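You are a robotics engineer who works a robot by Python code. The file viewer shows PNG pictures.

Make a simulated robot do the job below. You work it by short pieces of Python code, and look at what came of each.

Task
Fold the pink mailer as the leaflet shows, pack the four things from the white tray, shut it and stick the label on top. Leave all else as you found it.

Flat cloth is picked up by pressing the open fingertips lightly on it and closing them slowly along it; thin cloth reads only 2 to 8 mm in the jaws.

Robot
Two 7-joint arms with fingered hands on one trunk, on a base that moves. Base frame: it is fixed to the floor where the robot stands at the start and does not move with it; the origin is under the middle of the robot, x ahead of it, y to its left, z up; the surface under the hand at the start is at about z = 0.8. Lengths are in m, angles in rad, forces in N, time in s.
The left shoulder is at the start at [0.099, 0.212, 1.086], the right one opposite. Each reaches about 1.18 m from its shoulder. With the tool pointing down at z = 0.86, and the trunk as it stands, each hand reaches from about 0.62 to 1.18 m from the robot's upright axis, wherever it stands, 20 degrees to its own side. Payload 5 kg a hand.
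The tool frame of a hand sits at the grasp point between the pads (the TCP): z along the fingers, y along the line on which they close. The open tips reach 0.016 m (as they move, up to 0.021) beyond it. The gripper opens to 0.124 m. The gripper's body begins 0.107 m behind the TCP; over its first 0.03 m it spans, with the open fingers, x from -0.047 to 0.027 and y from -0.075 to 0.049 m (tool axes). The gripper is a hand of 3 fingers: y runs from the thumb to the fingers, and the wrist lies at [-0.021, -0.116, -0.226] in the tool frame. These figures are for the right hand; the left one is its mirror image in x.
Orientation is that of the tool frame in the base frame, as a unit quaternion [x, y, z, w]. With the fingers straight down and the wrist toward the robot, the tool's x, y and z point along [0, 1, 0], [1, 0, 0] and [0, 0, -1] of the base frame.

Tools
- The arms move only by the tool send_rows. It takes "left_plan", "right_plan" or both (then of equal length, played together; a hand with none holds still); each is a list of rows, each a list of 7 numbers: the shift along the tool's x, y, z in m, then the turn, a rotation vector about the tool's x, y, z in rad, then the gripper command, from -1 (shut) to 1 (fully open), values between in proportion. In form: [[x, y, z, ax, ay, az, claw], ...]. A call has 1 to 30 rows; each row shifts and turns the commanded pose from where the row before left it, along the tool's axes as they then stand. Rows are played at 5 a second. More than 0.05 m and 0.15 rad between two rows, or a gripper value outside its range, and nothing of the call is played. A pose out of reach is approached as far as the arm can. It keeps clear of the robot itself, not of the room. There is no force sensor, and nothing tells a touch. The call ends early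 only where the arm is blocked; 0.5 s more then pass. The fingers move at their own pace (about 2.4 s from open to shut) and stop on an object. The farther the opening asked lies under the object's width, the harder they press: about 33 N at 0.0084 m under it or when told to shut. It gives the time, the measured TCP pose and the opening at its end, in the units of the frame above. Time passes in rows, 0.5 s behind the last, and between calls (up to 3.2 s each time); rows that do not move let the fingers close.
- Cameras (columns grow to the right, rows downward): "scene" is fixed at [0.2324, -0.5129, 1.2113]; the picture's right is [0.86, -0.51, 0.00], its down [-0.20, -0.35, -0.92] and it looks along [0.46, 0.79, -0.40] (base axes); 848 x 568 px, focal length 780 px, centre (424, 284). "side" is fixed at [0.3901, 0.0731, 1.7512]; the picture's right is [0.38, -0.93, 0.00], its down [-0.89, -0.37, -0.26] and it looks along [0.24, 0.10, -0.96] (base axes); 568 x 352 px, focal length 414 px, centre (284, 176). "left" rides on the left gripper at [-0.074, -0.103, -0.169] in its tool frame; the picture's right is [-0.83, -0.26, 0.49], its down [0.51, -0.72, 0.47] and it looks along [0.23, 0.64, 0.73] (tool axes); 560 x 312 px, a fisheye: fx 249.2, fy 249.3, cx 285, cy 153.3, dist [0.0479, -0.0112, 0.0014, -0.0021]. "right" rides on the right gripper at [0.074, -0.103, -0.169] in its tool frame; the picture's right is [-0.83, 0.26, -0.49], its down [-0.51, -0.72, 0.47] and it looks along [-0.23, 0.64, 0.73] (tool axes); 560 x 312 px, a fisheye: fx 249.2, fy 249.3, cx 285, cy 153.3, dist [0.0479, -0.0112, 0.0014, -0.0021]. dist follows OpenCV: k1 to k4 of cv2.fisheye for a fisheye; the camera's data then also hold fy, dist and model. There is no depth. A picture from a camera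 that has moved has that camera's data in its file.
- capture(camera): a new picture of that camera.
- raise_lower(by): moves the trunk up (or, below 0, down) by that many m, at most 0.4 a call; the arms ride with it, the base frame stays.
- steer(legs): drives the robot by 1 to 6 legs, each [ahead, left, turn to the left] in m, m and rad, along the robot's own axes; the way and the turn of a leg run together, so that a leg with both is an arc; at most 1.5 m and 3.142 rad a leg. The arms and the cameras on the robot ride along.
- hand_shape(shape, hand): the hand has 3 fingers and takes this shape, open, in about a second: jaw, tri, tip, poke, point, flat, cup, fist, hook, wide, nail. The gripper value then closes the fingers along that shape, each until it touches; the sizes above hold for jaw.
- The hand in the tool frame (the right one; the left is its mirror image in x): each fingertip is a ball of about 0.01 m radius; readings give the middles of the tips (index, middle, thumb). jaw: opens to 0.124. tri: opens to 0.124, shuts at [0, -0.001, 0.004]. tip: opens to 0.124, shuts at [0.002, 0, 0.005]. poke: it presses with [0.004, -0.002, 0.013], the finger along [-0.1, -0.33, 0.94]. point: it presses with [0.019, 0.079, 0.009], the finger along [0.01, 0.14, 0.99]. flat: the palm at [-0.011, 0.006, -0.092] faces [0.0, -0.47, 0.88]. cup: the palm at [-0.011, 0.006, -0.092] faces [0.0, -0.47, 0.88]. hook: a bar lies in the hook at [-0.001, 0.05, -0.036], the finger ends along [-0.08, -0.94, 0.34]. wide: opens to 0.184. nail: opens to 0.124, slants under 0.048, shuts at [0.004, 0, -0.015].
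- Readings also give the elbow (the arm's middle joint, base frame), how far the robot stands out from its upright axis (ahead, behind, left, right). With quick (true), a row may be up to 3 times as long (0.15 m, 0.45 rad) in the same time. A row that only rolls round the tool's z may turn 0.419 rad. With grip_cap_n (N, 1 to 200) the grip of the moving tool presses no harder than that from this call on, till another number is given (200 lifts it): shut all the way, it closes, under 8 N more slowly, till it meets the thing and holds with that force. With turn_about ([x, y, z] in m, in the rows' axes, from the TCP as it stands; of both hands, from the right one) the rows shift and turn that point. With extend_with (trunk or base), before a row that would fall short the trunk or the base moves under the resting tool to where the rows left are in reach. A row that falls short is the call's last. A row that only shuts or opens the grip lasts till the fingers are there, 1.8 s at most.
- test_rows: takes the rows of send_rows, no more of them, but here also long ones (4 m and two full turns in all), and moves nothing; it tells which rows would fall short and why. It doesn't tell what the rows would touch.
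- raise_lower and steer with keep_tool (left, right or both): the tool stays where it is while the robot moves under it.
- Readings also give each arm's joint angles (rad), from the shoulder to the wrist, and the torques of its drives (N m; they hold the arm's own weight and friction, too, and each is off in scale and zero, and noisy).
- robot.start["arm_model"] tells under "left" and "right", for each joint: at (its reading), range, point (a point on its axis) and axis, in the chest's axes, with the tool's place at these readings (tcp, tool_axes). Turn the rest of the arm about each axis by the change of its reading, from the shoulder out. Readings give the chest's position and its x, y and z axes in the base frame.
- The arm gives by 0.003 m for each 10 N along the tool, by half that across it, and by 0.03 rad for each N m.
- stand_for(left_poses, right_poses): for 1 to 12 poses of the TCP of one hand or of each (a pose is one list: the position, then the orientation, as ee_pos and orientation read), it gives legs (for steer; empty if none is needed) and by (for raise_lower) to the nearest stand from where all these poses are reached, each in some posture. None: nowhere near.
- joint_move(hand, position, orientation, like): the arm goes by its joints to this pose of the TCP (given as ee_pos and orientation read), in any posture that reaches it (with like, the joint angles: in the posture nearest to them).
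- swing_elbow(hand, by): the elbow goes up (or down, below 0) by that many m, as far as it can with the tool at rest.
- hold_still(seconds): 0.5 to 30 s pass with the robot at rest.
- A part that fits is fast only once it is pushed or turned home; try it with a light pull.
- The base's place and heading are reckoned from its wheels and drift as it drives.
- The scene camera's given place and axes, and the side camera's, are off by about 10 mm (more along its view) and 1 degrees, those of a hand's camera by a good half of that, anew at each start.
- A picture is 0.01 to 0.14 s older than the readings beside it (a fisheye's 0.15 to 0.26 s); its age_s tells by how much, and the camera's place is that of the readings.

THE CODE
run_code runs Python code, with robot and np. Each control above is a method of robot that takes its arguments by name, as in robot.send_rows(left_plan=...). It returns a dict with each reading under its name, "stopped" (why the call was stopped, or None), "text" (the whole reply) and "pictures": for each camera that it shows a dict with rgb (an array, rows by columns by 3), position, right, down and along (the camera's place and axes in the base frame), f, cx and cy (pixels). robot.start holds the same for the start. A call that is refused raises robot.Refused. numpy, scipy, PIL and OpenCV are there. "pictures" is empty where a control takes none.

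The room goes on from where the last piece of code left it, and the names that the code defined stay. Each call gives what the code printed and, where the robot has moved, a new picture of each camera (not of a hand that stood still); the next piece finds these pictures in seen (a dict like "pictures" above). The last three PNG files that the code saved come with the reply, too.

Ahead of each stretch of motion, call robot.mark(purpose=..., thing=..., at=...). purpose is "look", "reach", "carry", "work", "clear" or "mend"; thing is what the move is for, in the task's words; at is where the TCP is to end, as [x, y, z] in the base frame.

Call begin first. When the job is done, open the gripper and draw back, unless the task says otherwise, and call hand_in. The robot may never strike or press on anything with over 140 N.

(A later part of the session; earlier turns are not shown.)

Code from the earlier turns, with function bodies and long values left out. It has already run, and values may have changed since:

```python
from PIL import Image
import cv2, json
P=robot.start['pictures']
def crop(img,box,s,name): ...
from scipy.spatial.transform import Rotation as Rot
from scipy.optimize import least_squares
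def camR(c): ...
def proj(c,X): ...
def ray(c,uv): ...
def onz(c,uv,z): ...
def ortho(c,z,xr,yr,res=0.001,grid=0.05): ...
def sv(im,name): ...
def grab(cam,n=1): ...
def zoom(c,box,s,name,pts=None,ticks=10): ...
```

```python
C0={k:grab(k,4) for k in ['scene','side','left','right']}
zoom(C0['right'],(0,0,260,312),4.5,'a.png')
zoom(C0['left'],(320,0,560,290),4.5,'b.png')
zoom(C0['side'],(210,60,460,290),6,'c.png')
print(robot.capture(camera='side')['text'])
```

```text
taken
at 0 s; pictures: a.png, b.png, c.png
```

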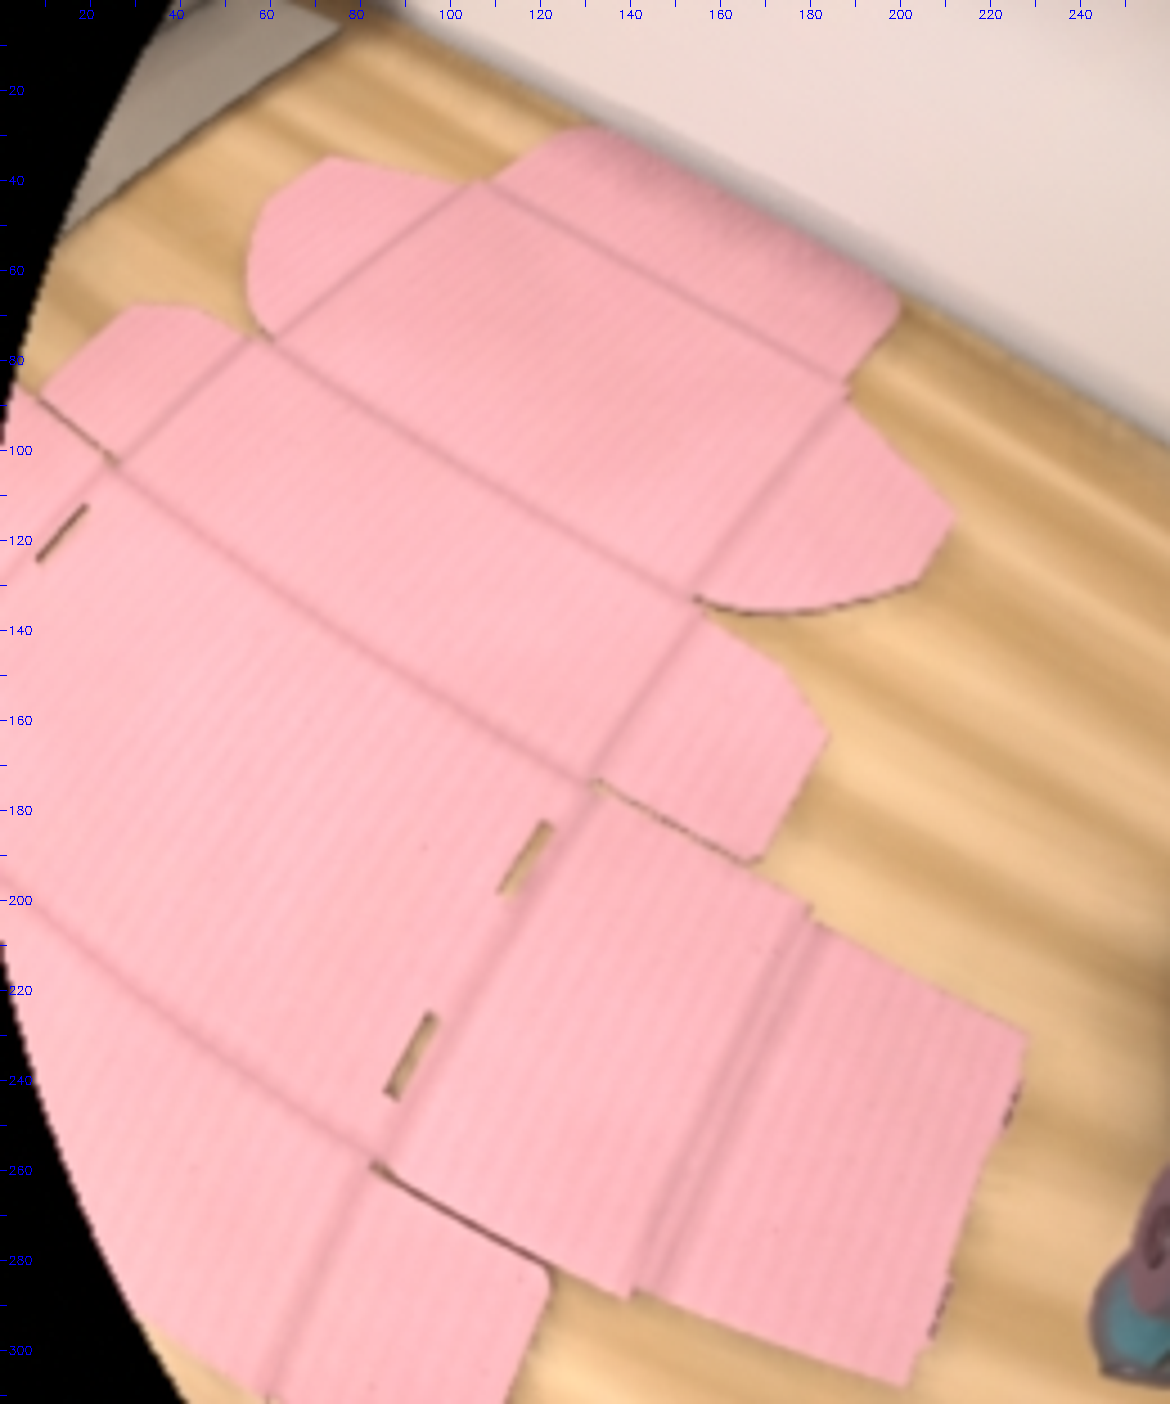

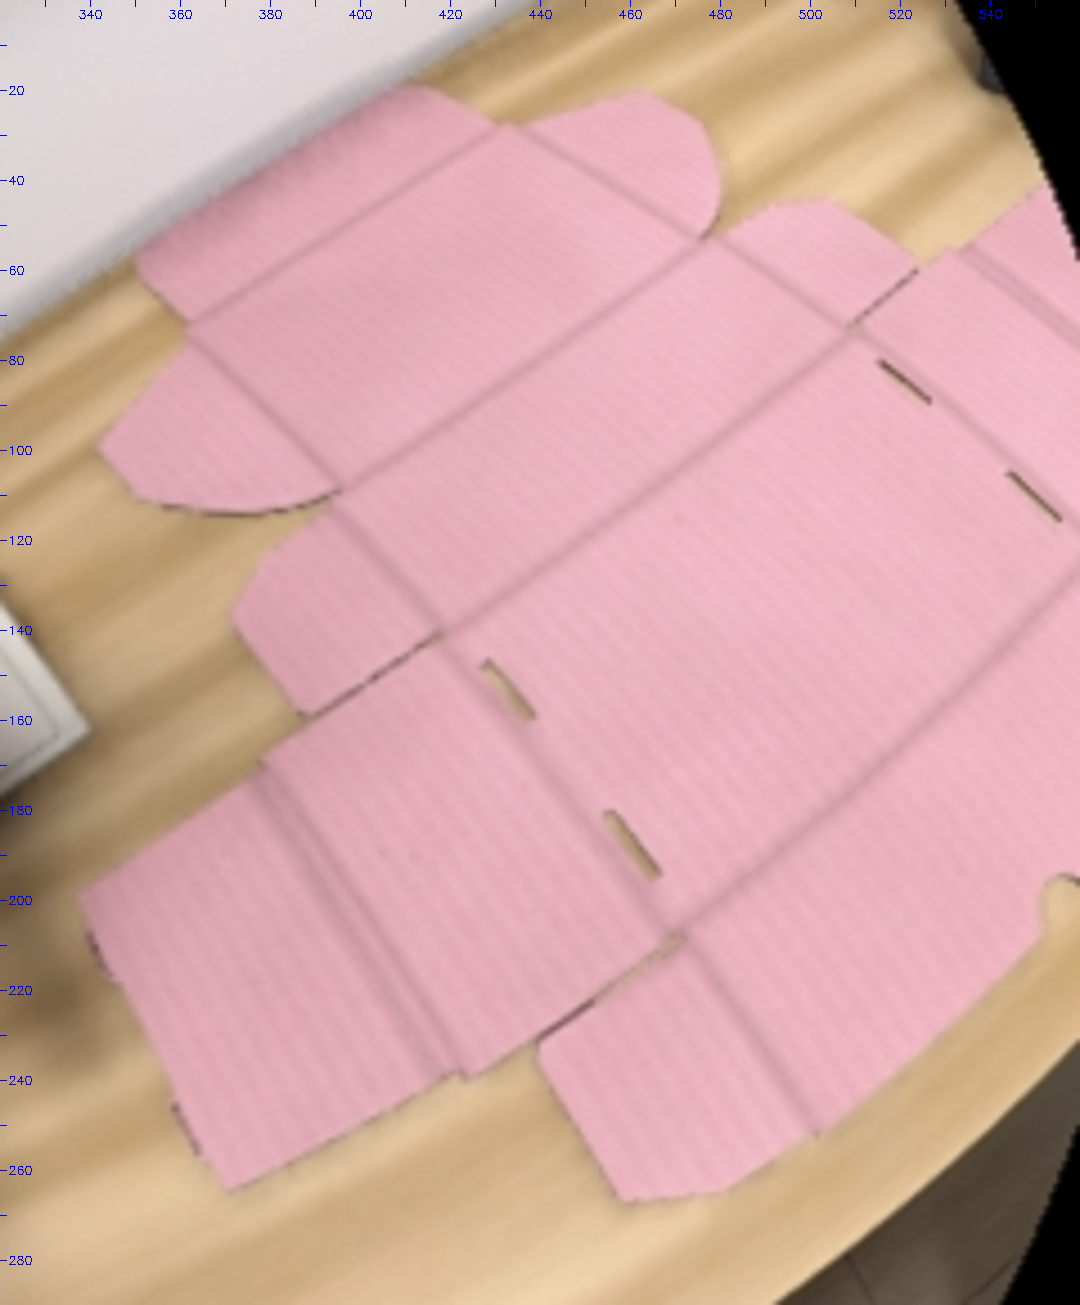

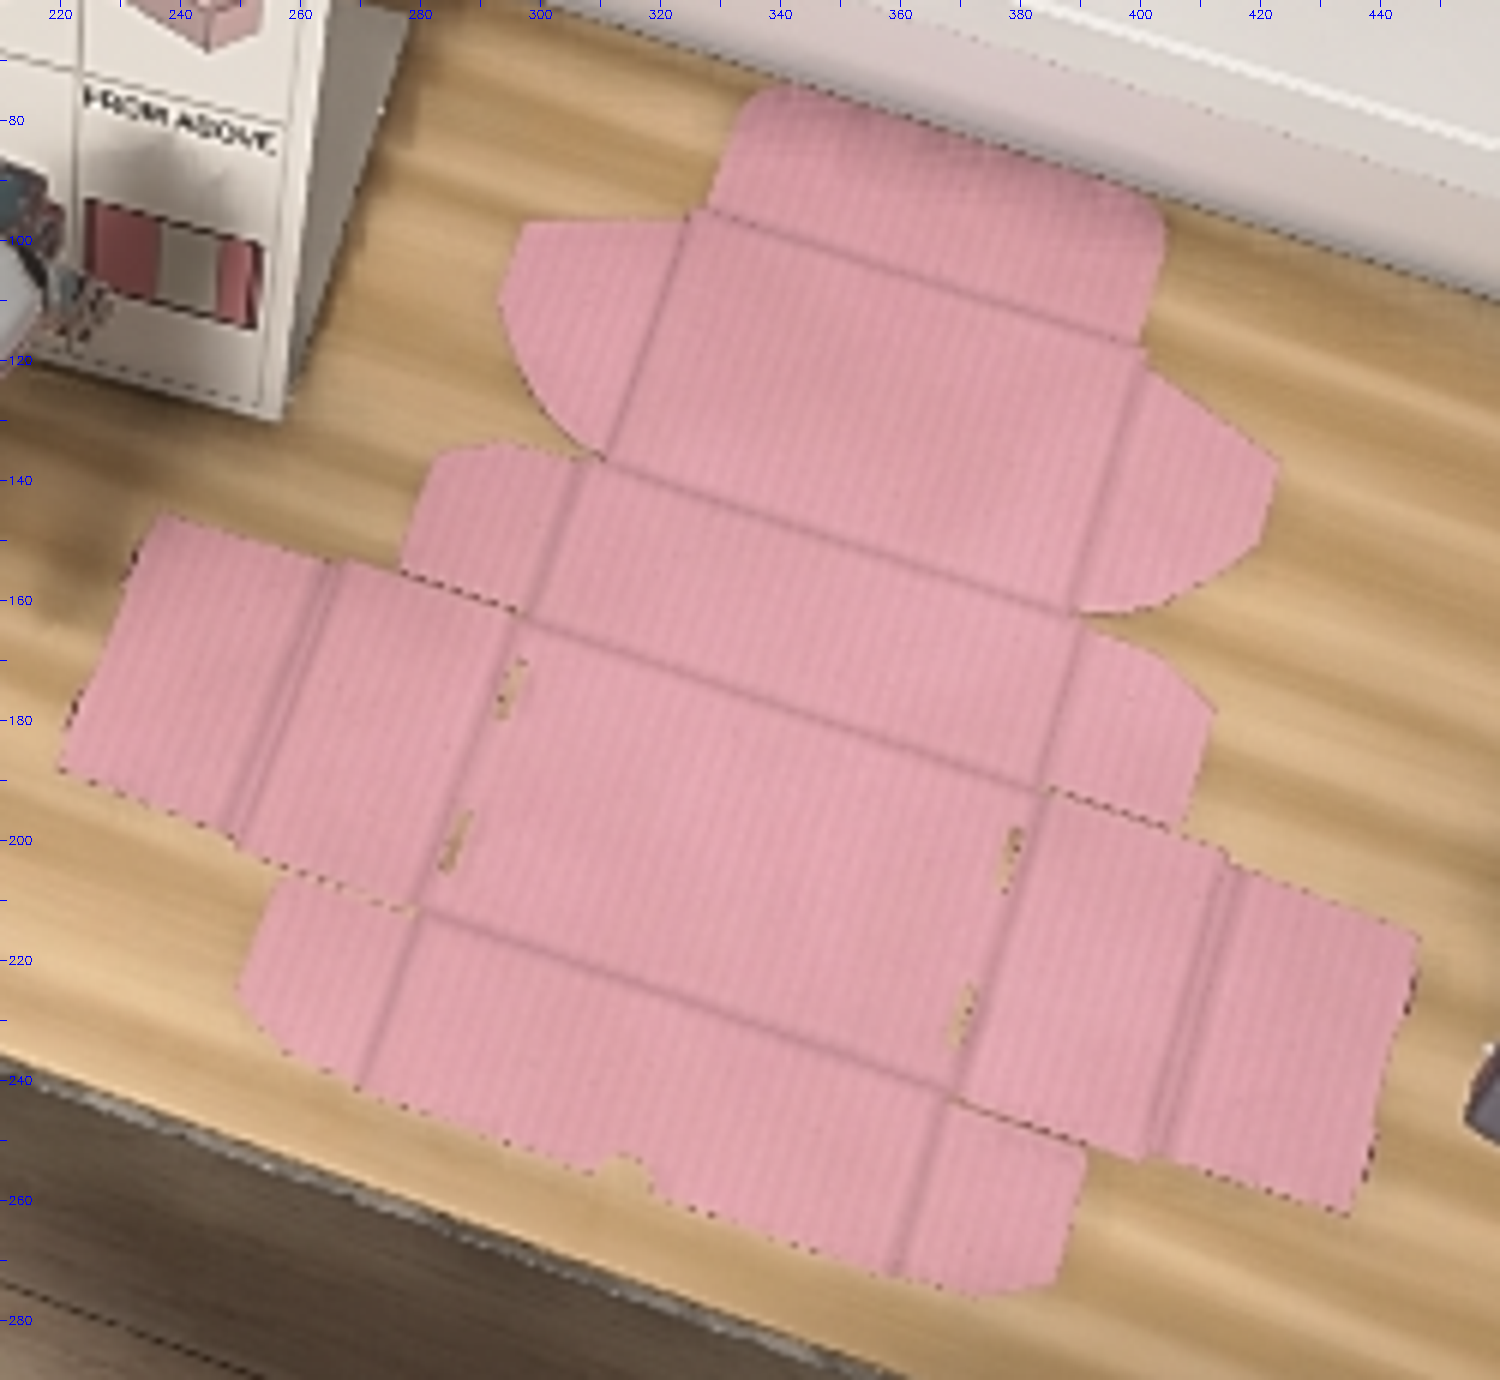

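```python
sa=lambda x,y:(440+x/5,380+y/5); sb=lambda x,y:(280+x/5,260+y/5); sc=lambda x,y:(490+x/5,230+y/5)
rr=lambda x,y:(x/4.5,y/4.5); ll=lambda x,y:(320+x/4.5,y/4.5); sd=lambda x,y:(210+x/6,60+y/6)
OBS={
'slotRF':dict(scene=sa(367,302),right=rr(412,1056),left=ll(1034,496),side=sd(963,1017)),
'slotRB':dict(scene=sa(647,190),right=rr(525,859),left=ll(905,381),side=sd(1012,860)),
'slotLF':dict(scene=sb(569,431),left=ll(632,844),side=sd(455,842)),
'slotLB':dict(scene=sb(821,357),right=rr(62,535),left=ll(508,690),side=sd(510,688)),
'inRB':dict(scene=sa(1459,630),right=rr(1029,1035),side=sd(1421,937)),
'inRF':dict(scene=sa(943,917),right=rr(905,1388),side=sd(1350,1215)),
'inLB':dict(scene=sb(553,95),left=ll(78,897),side=sd(163,514)),
'inLF':dict(scene=sb(157,198),left=ll(231,1191),side=sd(58,768)),
'flapL':dict(scene=sc(263,231),right=rr(329,156),left=ll(97,446),side=sd(526,222)),
'flapR':dict(right=rr(955,514),left=ll(645,91),side=sd(1280,463)),
'earRB':dict(scene=sa(1225,210),right=rr(829,737),side=sd(1217,712)),
'earRF':dict(scene=sa(179,682),side=sd(1054,1283)),
'earLF':dict(scene=sb(92,419),left=ll(624,1202),side=sd(235,991)),
'outRB':dict(scene=sa(1103,362),right=rr(811,904),side=sd(1229,849),left=ll(952,247)),
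'outRF':dict(scene=sa(541,632),right=rr(629,1301),side=sd(1143,1163)),
'outLB':dict(scene=sb(741,200),left=ll(260,758),side=sd(345,560)),
'outLF':dict(scene=sb(272,324),left=ll(467,1080),side=sd(237,847)),
'lidL':dict(scene=sc(153,403),right=rr(274,343),left=ll(341,490),side=sd(606,459)),
'lidR':dict(scene=sc(782,769),right=rr(693,597),left=ll(700,240),side=sd(1072,612)),
'leaf':dict(scene=sb(797,97),left=ll(91,731),side=sd(282,420)),
'tuckL':dict(scene=sc(540,293),right=rr(487,181),left=ll(192,322),side=sd(706,209)),
'tuckR':dict(right=rr(844,381),left=ll(497,124),side=sd(1139,345)),
}
def adj(c,d):
    c=dict(c); R=Rot.from_rotvec(d[3:6]).as_matrix()
    c['position']=np.asarray(c['position'])+d[:3]
    for k in('right','down','along'): c[k]=R@np.asarray(c[k])
    return c
names=list(OBS); cams=['scene','side','left','right']
def res(x):
    cs={k:adj(C0[k],x[6*i:6*i+6]) for i,k in enumerate(cams)}; r=[]
    for i,k in enumerate(cams):
        s=1 if i<2 else 0.6
        r+=list(x[6*i:6*i+3]/(0.007*s))+list(x[6*i+3:6*i+6]/(0.011*s))
    for j,n in enumerate(names):
        X=x[24+3*j:27+3*j]
        for k,uv in OBS[n].items(): r+=list((proj(cs[k],X)[0]-uv)/0.5)
    zs=[x[26+3*names.index(n)] for n in('slotRF','slotRB','slotLF','slotLB')]
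    r+=list((np.array(zs)-np.mean(zs))/0.0003)
    return np.array(r)
x0=np.r_[np.zeros(24),np.concatenate([onz(C0['side'],OBS[n]['side'],0.8)[0] for n in names])]
so=least_squares(res,x0); x=so.x
print(so.cost, x[:24].reshape(4,6))
for j,n in enumerate(names): print(n,x[24+3*j:27+3*j])
CAL={k:x[6*i:6*i+6] for i,k in enumerate(cams)}
def tipsw(r,h):
    R=Rot.from_quat(r[h+'_orientation']).as_matrix(); return np.array(r[h+'_ee_pos'])+np.array(r[h+'_fingertips'])@R.T
T=np.r_[tipsw(robot.start,'left'),tipsw(robot.start,'right')]
zoom(C0['scene'],(200,0,440,200),5,'a.png',proj(adj(C0['scene'],CAL['scene']),T))
zoom(C0['right'],(220,60,420,312),4,'b.png',proj(adj(C0['right'],CAL['right']),T))
zoom(C0['left'],(160,60,360,312),4,'c.png',proj(adj(C0['left'],CAL['left']),T))
```

```text
13.580379868929207 [[-0.0012  0.0023 -0.0085 -0.002   0.0062  0.005 ]
 [-0.0026 -0.0004 -0.0022  0.0013  0.0044 -0.0055]
 [-0.0031  0.0012  0.0024  0.0032  0.0038 -0.0028]
 [ 0.0045 -0.0019  0.0015 -0.0019 -0.0055  0.0007]]
slotRF [ 0.581  -0.0593  0.8005]
slotRB [ 0.6458 -0.0567  0.8005]
slotLF [0.5719 0.1451 0.8005]
slotLB [0.637  0.1478 0.8004]
inRB [ 0.6764 -0.2132  0.7996]
inRF [ 0.5645 -0.2183  0.8002]
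inLB [0.6523 0.3051 0.8009]
inLF [0.5412 0.2997 0.8007]
flapL [0.8276 0.2155 0.7998]
flapR [ 0.8397 -0.1062  0.8016]
earRB [ 0.7327 -0.1137  0.7995]
earRF [ 0.4993 -0.1232  0.7997]
earLF [0.4851 0.2015 0.8011]
outRB [ 0.6803 -0.1354  0.7993]
outRF [ 0.5541 -0.1414  0.7992]
outLB [0.6637 0.2292 0.7992]
outLF [0.5378 0.2239 0.8006]
lidL [0.7422 0.1479 0.7992]
lidR [ 0.7503 -0.0481  0.7998]
leaf [0.708  0.2759 0.799 ]
tuckL [0.8611 0.1477 0.8007]
tuckR [ 0.87   -0.0373  0.8002]
at 0 s; pictures: a.png, b.png, c.png
```

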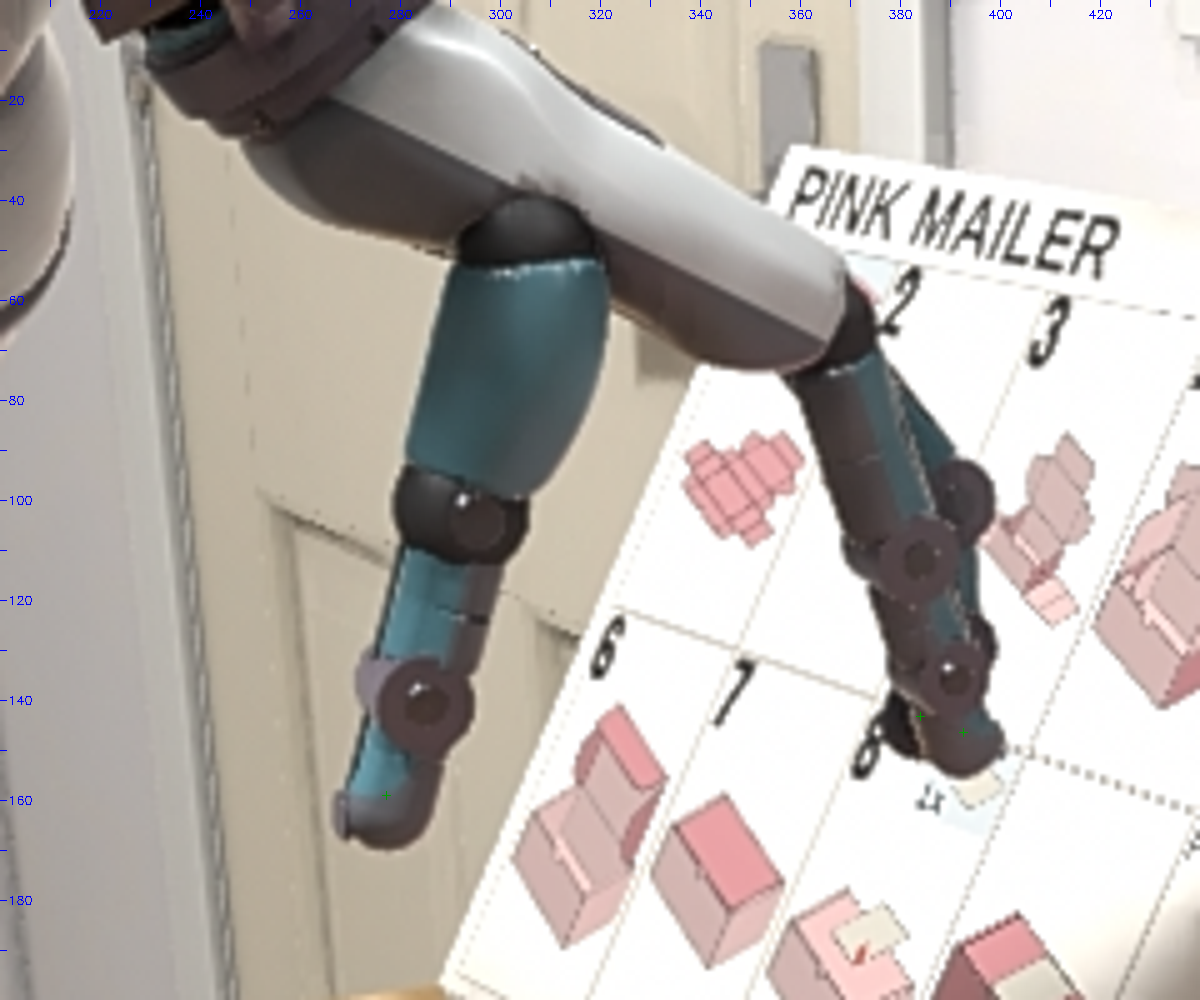

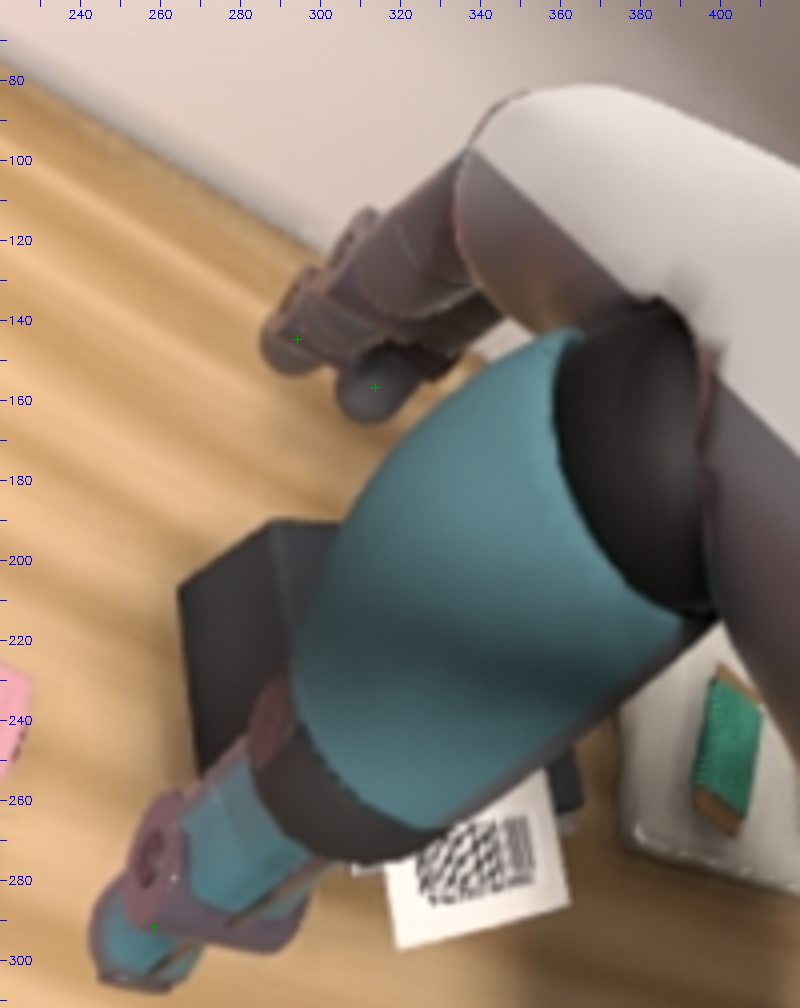

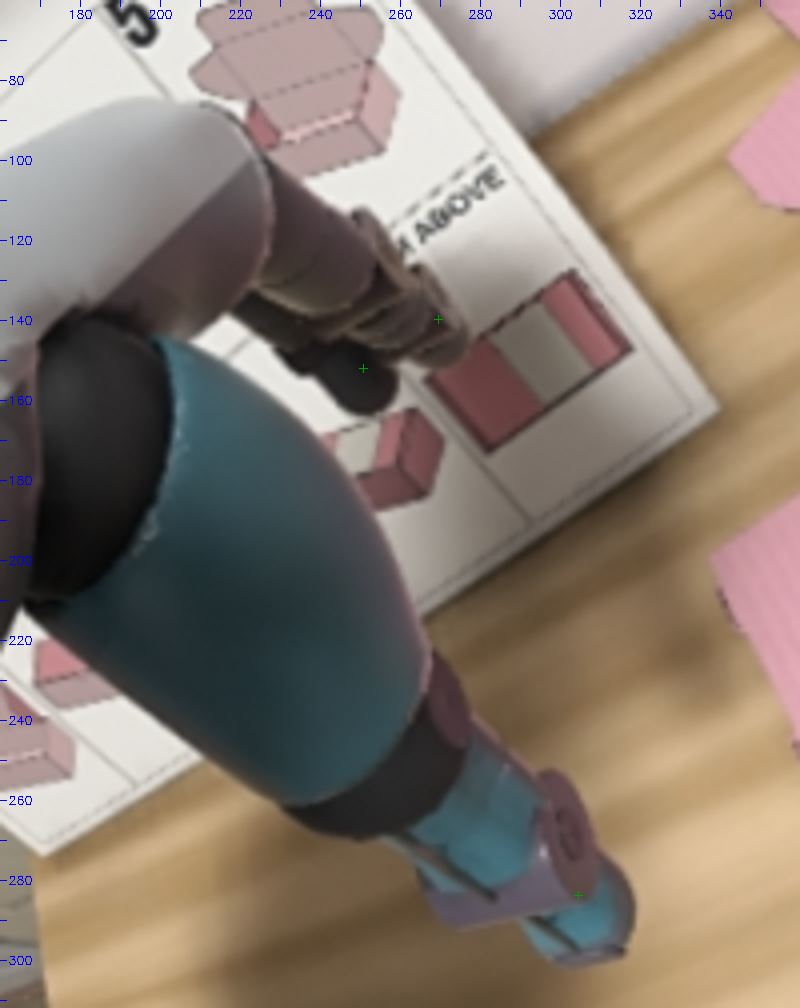

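```python
TL=tipsw(robot.start,'left'); TR=tipsw(robot.start,'right')
FIX=[('scene',TL[2],(277.5,160.8)),('scene',TL[0],(392.5,147.3)),('right',TR[1],(313.5,156.2)),('right',TR[0],(294.5,144.5)),('right',TR[2],(257,294)),
('left',TL[1],(250,154.2)),('left',TL[0],(268,142.3)),('left',TL[2],(304.5,287.5))]
def res2(x):
    cs={k:adj(C0[k],x[6*i:6*i+6]) for i,k in enumerate(cams)}
    return np.r_[res(x),np.concatenate([(proj(cs[k],X)[0]-uv)/0.9 for k,X,uv in FIX])]
so=least_squares(res2,x); x=so.x
print(so.cost, x[:24].reshape(4,6))
PT={n:x[24+3*j:27+3*j] for j,n in enumerate(names)}
for n in PT: print(n,PT[n])
CAL={k:x[6*i:6*i+6].copy() for i,k in enumerate(cams)}
def pose(r,h): return np.array(r[h+'_ee_pos']),Rot.from_quat(r[h+'_orientation']).as_matrix()
# hand camera corrections in tool frame
CALT={h:np.r_[pose(robot.start,h)[1].T@CAL[h][:3],pose(robot.start,h)[1].T@CAL[h][3:]] for h in('left','right')}
def planeview(c,o,a,b,ar,br,res=0.0004,grid=0.02):
    A,B=np.meshgrid(np.arange(ar[0],ar[1],res),np.arange(br[0],br[1],res))
    pts=np.asarray(o)+A.ravel()[:,None]*np.asarray(a)+B.ravel()[:,None]*np.asarray(b)
    uv=proj(c,pts).reshape(*A.shape,2).astype('float32')
    im=cv2.remap(np.asarray(c['rgb']).astype('uint8'),uv[...,0]-0.5,uv[...,1]-0.5,cv2.INTER_CUBIC)
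    if grid:
        for ga in np.arange(np.ceil(ar[0]/grid)*grid,ar[1],grid):
            cc=int(round((ga-ar[0])/res)); cv2.putText(im,'%d'%round(ga*1000),(cc-12,12),0,0.4,(0,0,255),1)
            for gb in np.arange(np.ceil(br[0]/grid)*grid,br[1],grid):
                cv2.drawMarker(im,(cc,int(round((gb-br[0])/res))),(0,0,255),cv2.MARKER_CROSS,5,1)
        for gb in np.arange(np.ceil(br[0]/grid)*grid,br[1],grid):
            cv2.putText(im,'%d'%round(gb*1000),(2,int(round((gb-br[0])/res))+4),0,0.4,(0,0,255),1)
    return im
cS=adj(C0['scene'],CAL['scene']); cD=adj(C0['side'],CAL['side'])
p,R=pose(robot.start,'left')
sv(planeview(cS,p,R[:,1],R[:,2],(-0.3,0.12),(-0.22,0.04)),'a.png')
sv(planeview(cD,p+[0,0,0.17],[0,-1,0],[-1,0,0],(-0.2,0.15),(-0.12,0.3)),'b.png')
zoom(C0['side'],(0,0,568,352),2.5,'c.png',ticks=20)
```

```text
18.758361314525807 [[ 0.0011  0.0025 -0.0094  0.0001  0.0062  0.0059]
 [ 0.0002 -0.0013 -0.0039  0.0013  0.0062 -0.0056]
 [-0.0009 -0.0003  0.0033  0.003   0.0073 -0.004 ]
 [ 0.0061 -0.0035  0.0012  0.0025 -0.0028  0.0018]]
slotRF [ 0.5813 -0.06    0.8024]
slotRB [ 0.6458 -0.0573  0.8023]
slotLF [0.5724 0.1439 0.8024]
slotLB [0.6371 0.1466 0.8023]
inRB [ 0.6765 -0.2129  0.801 ]
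inRF [ 0.5652 -0.2181  0.8015]
inLB [0.6521 0.3031 0.8034]
inLF [0.5418 0.2979 0.8029]
flapL [0.8265 0.2138 0.8021]
flapR [ 0.8387 -0.1064  0.803 ]
earRB [ 0.7323 -0.1139  0.8012]
earRF [ 0.5002 -0.1234  0.8012]
earLF [0.4859 0.2001 0.8031]
outRB [ 0.6802 -0.1356  0.8009]
outRF [ 0.5548 -0.1416  0.8007]
outLB [0.6636 0.2276 0.8015]
outLF [0.5384 0.2224 0.8027]
lidL [0.7417 0.1466 0.8013]
lidR [ 0.7498 -0.0486  0.8015]
leaf [0.7076 0.274  0.8014]
tuckL [0.8598 0.1463 0.8028]
tuckR [ 0.8689 -0.0379  0.8015]
at 0 s; pictures: a.png, b.png, c.png
```

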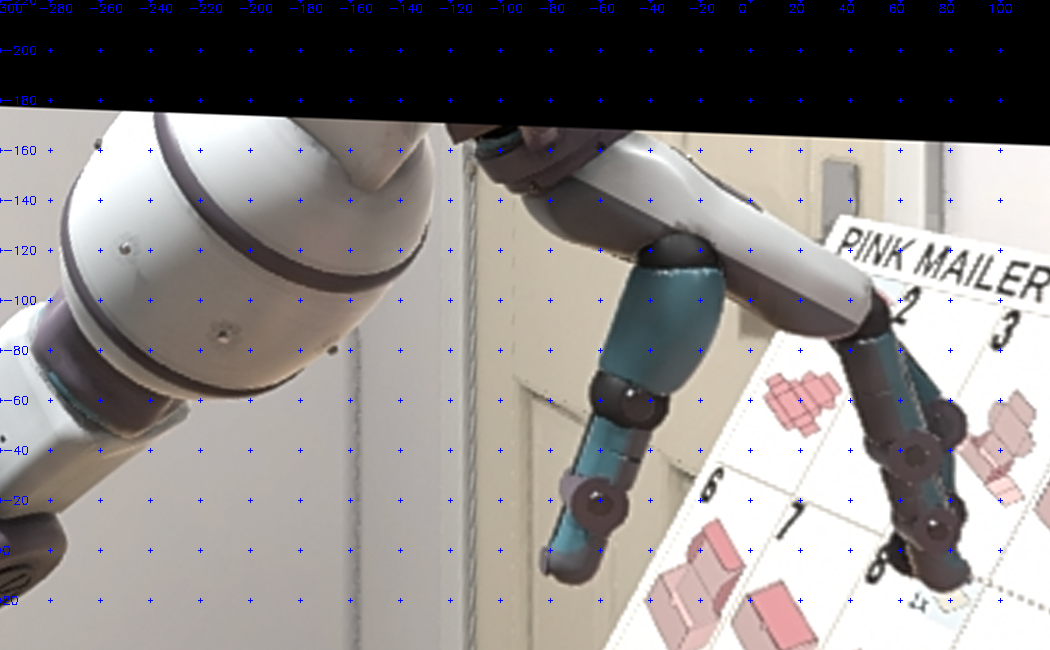

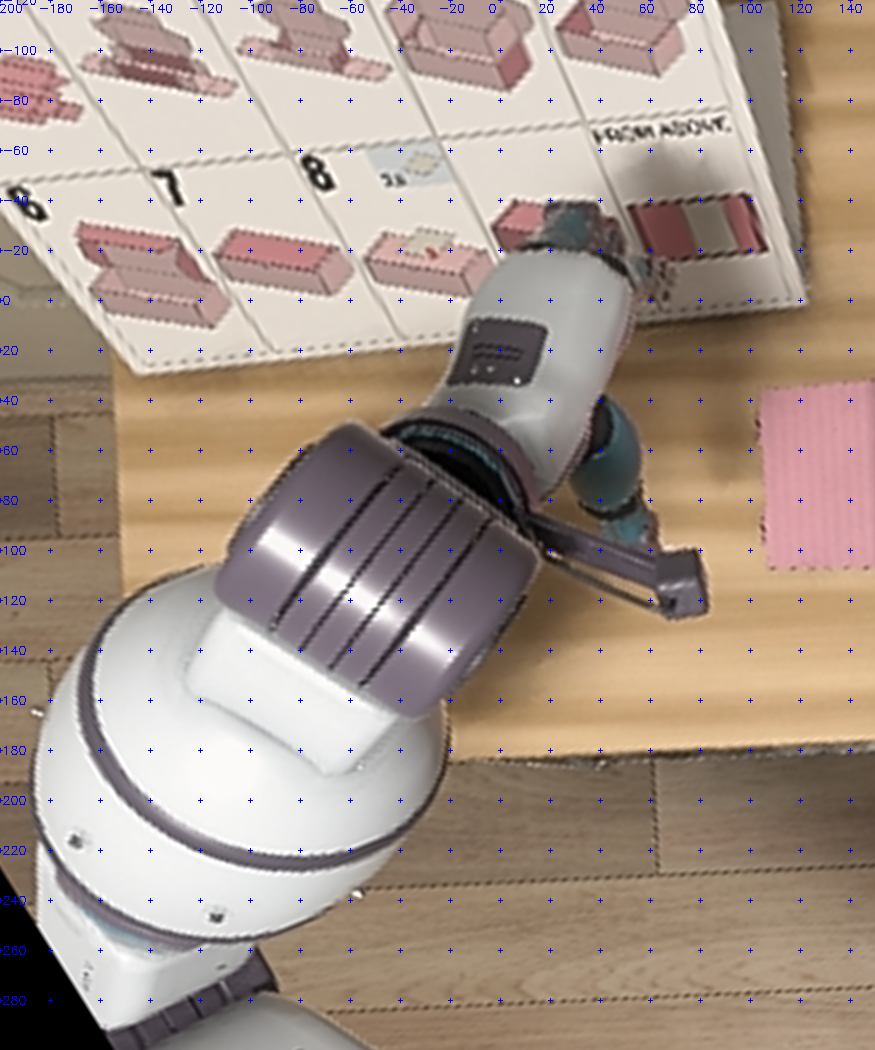

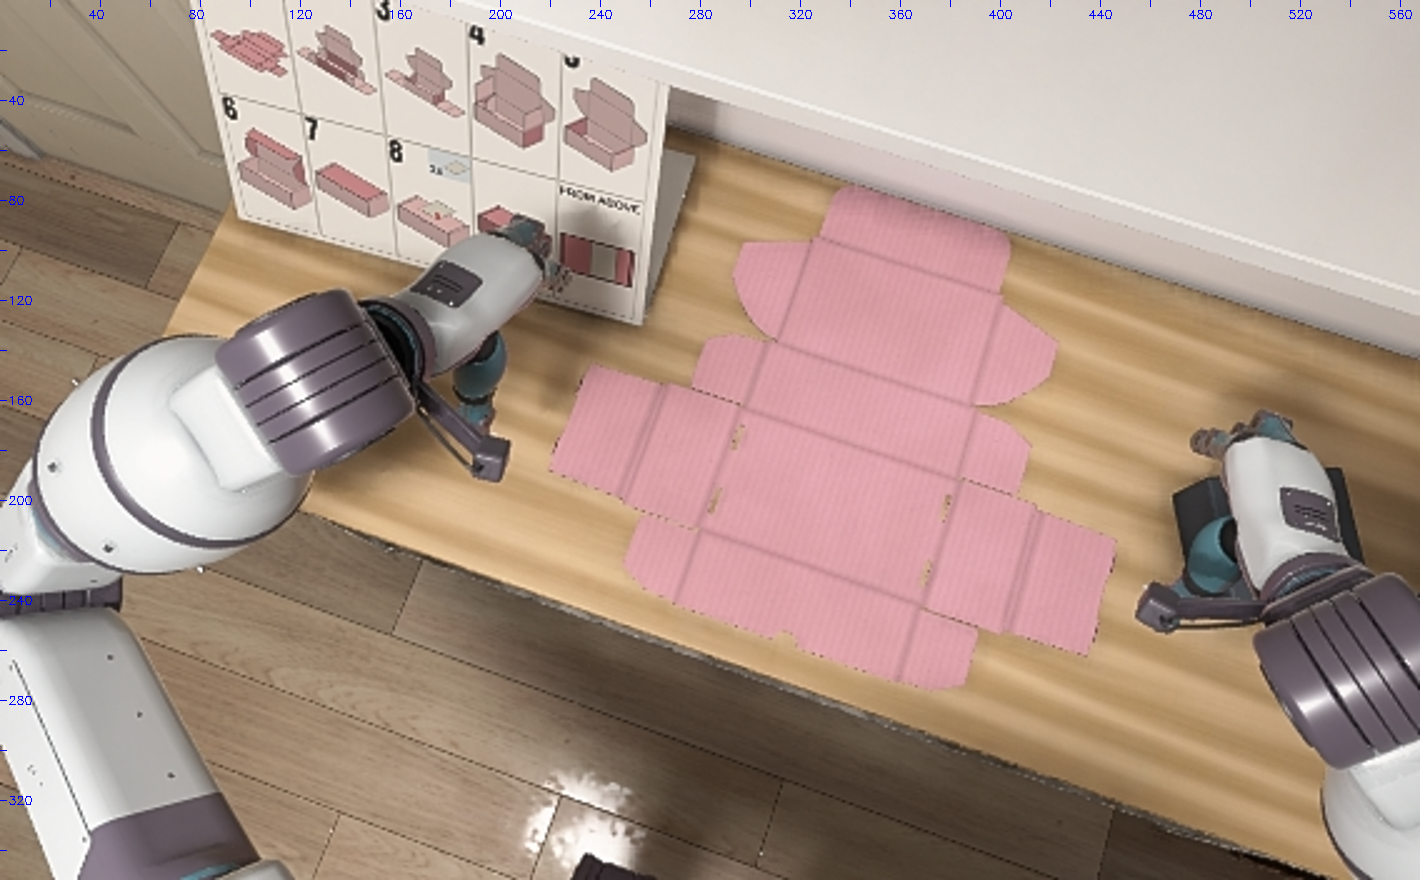

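```python
zoom(C0['right'],(0,0,560,312),2.5,'a.png',ticks=20)
zoom(C0['left'],(0,0,560,312),2.5,'b.png',ticks=20)
zoom(C0['scene'],(0,0,848,568),1.7,'c.png',ticks=20)
print('table front edge (side)',onz(cD,[(128,206),(280,261.5),(500,342)],0.8))
print('table back edge',onz(cD,[(300,63),(560,140)],0.8))
for z in(1.15,1.25,1.35,1.45): print(z,onz(cD,[(300,45),(560,121)],z))
print('leaflet base',onz(cD,[(95,86),(257,130),(278,62)],0.8))
```

```text
table front edge (side) [[ 0.4232  0.4797  0.8   ]
 [ 0.4378  0.1043  0.8   ]
 [ 0.4568 -0.3944  0.8   ]]
table back edge [[ 0.9177  0.2437  0.8   ]
 [ 0.9574 -0.4154  0.8   ]]
1.15 [[ 0.7534  0.1922  1.15  ]
 [ 0.7787 -0.2287  1.15  ]]
1.25 [[ 0.6926  0.172   1.25  ]
 [ 0.7137 -0.1784  1.25  ]]
1.35 [[ 0.6318  0.1519  1.35  ]
 [ 0.6486 -0.1281  1.35  ]]
1.45 [[ 0.571   0.1317  1.45  ]
 [ 0.5836 -0.0778  1.45  ]]
leaflet base [[0.6657 0.6993 0.8   ]
 [0.7086 0.2746 0.8   ]
 [0.8995 0.297  0.8   ]]
at 0 s; pictures: a.png, b.png, c.png
```

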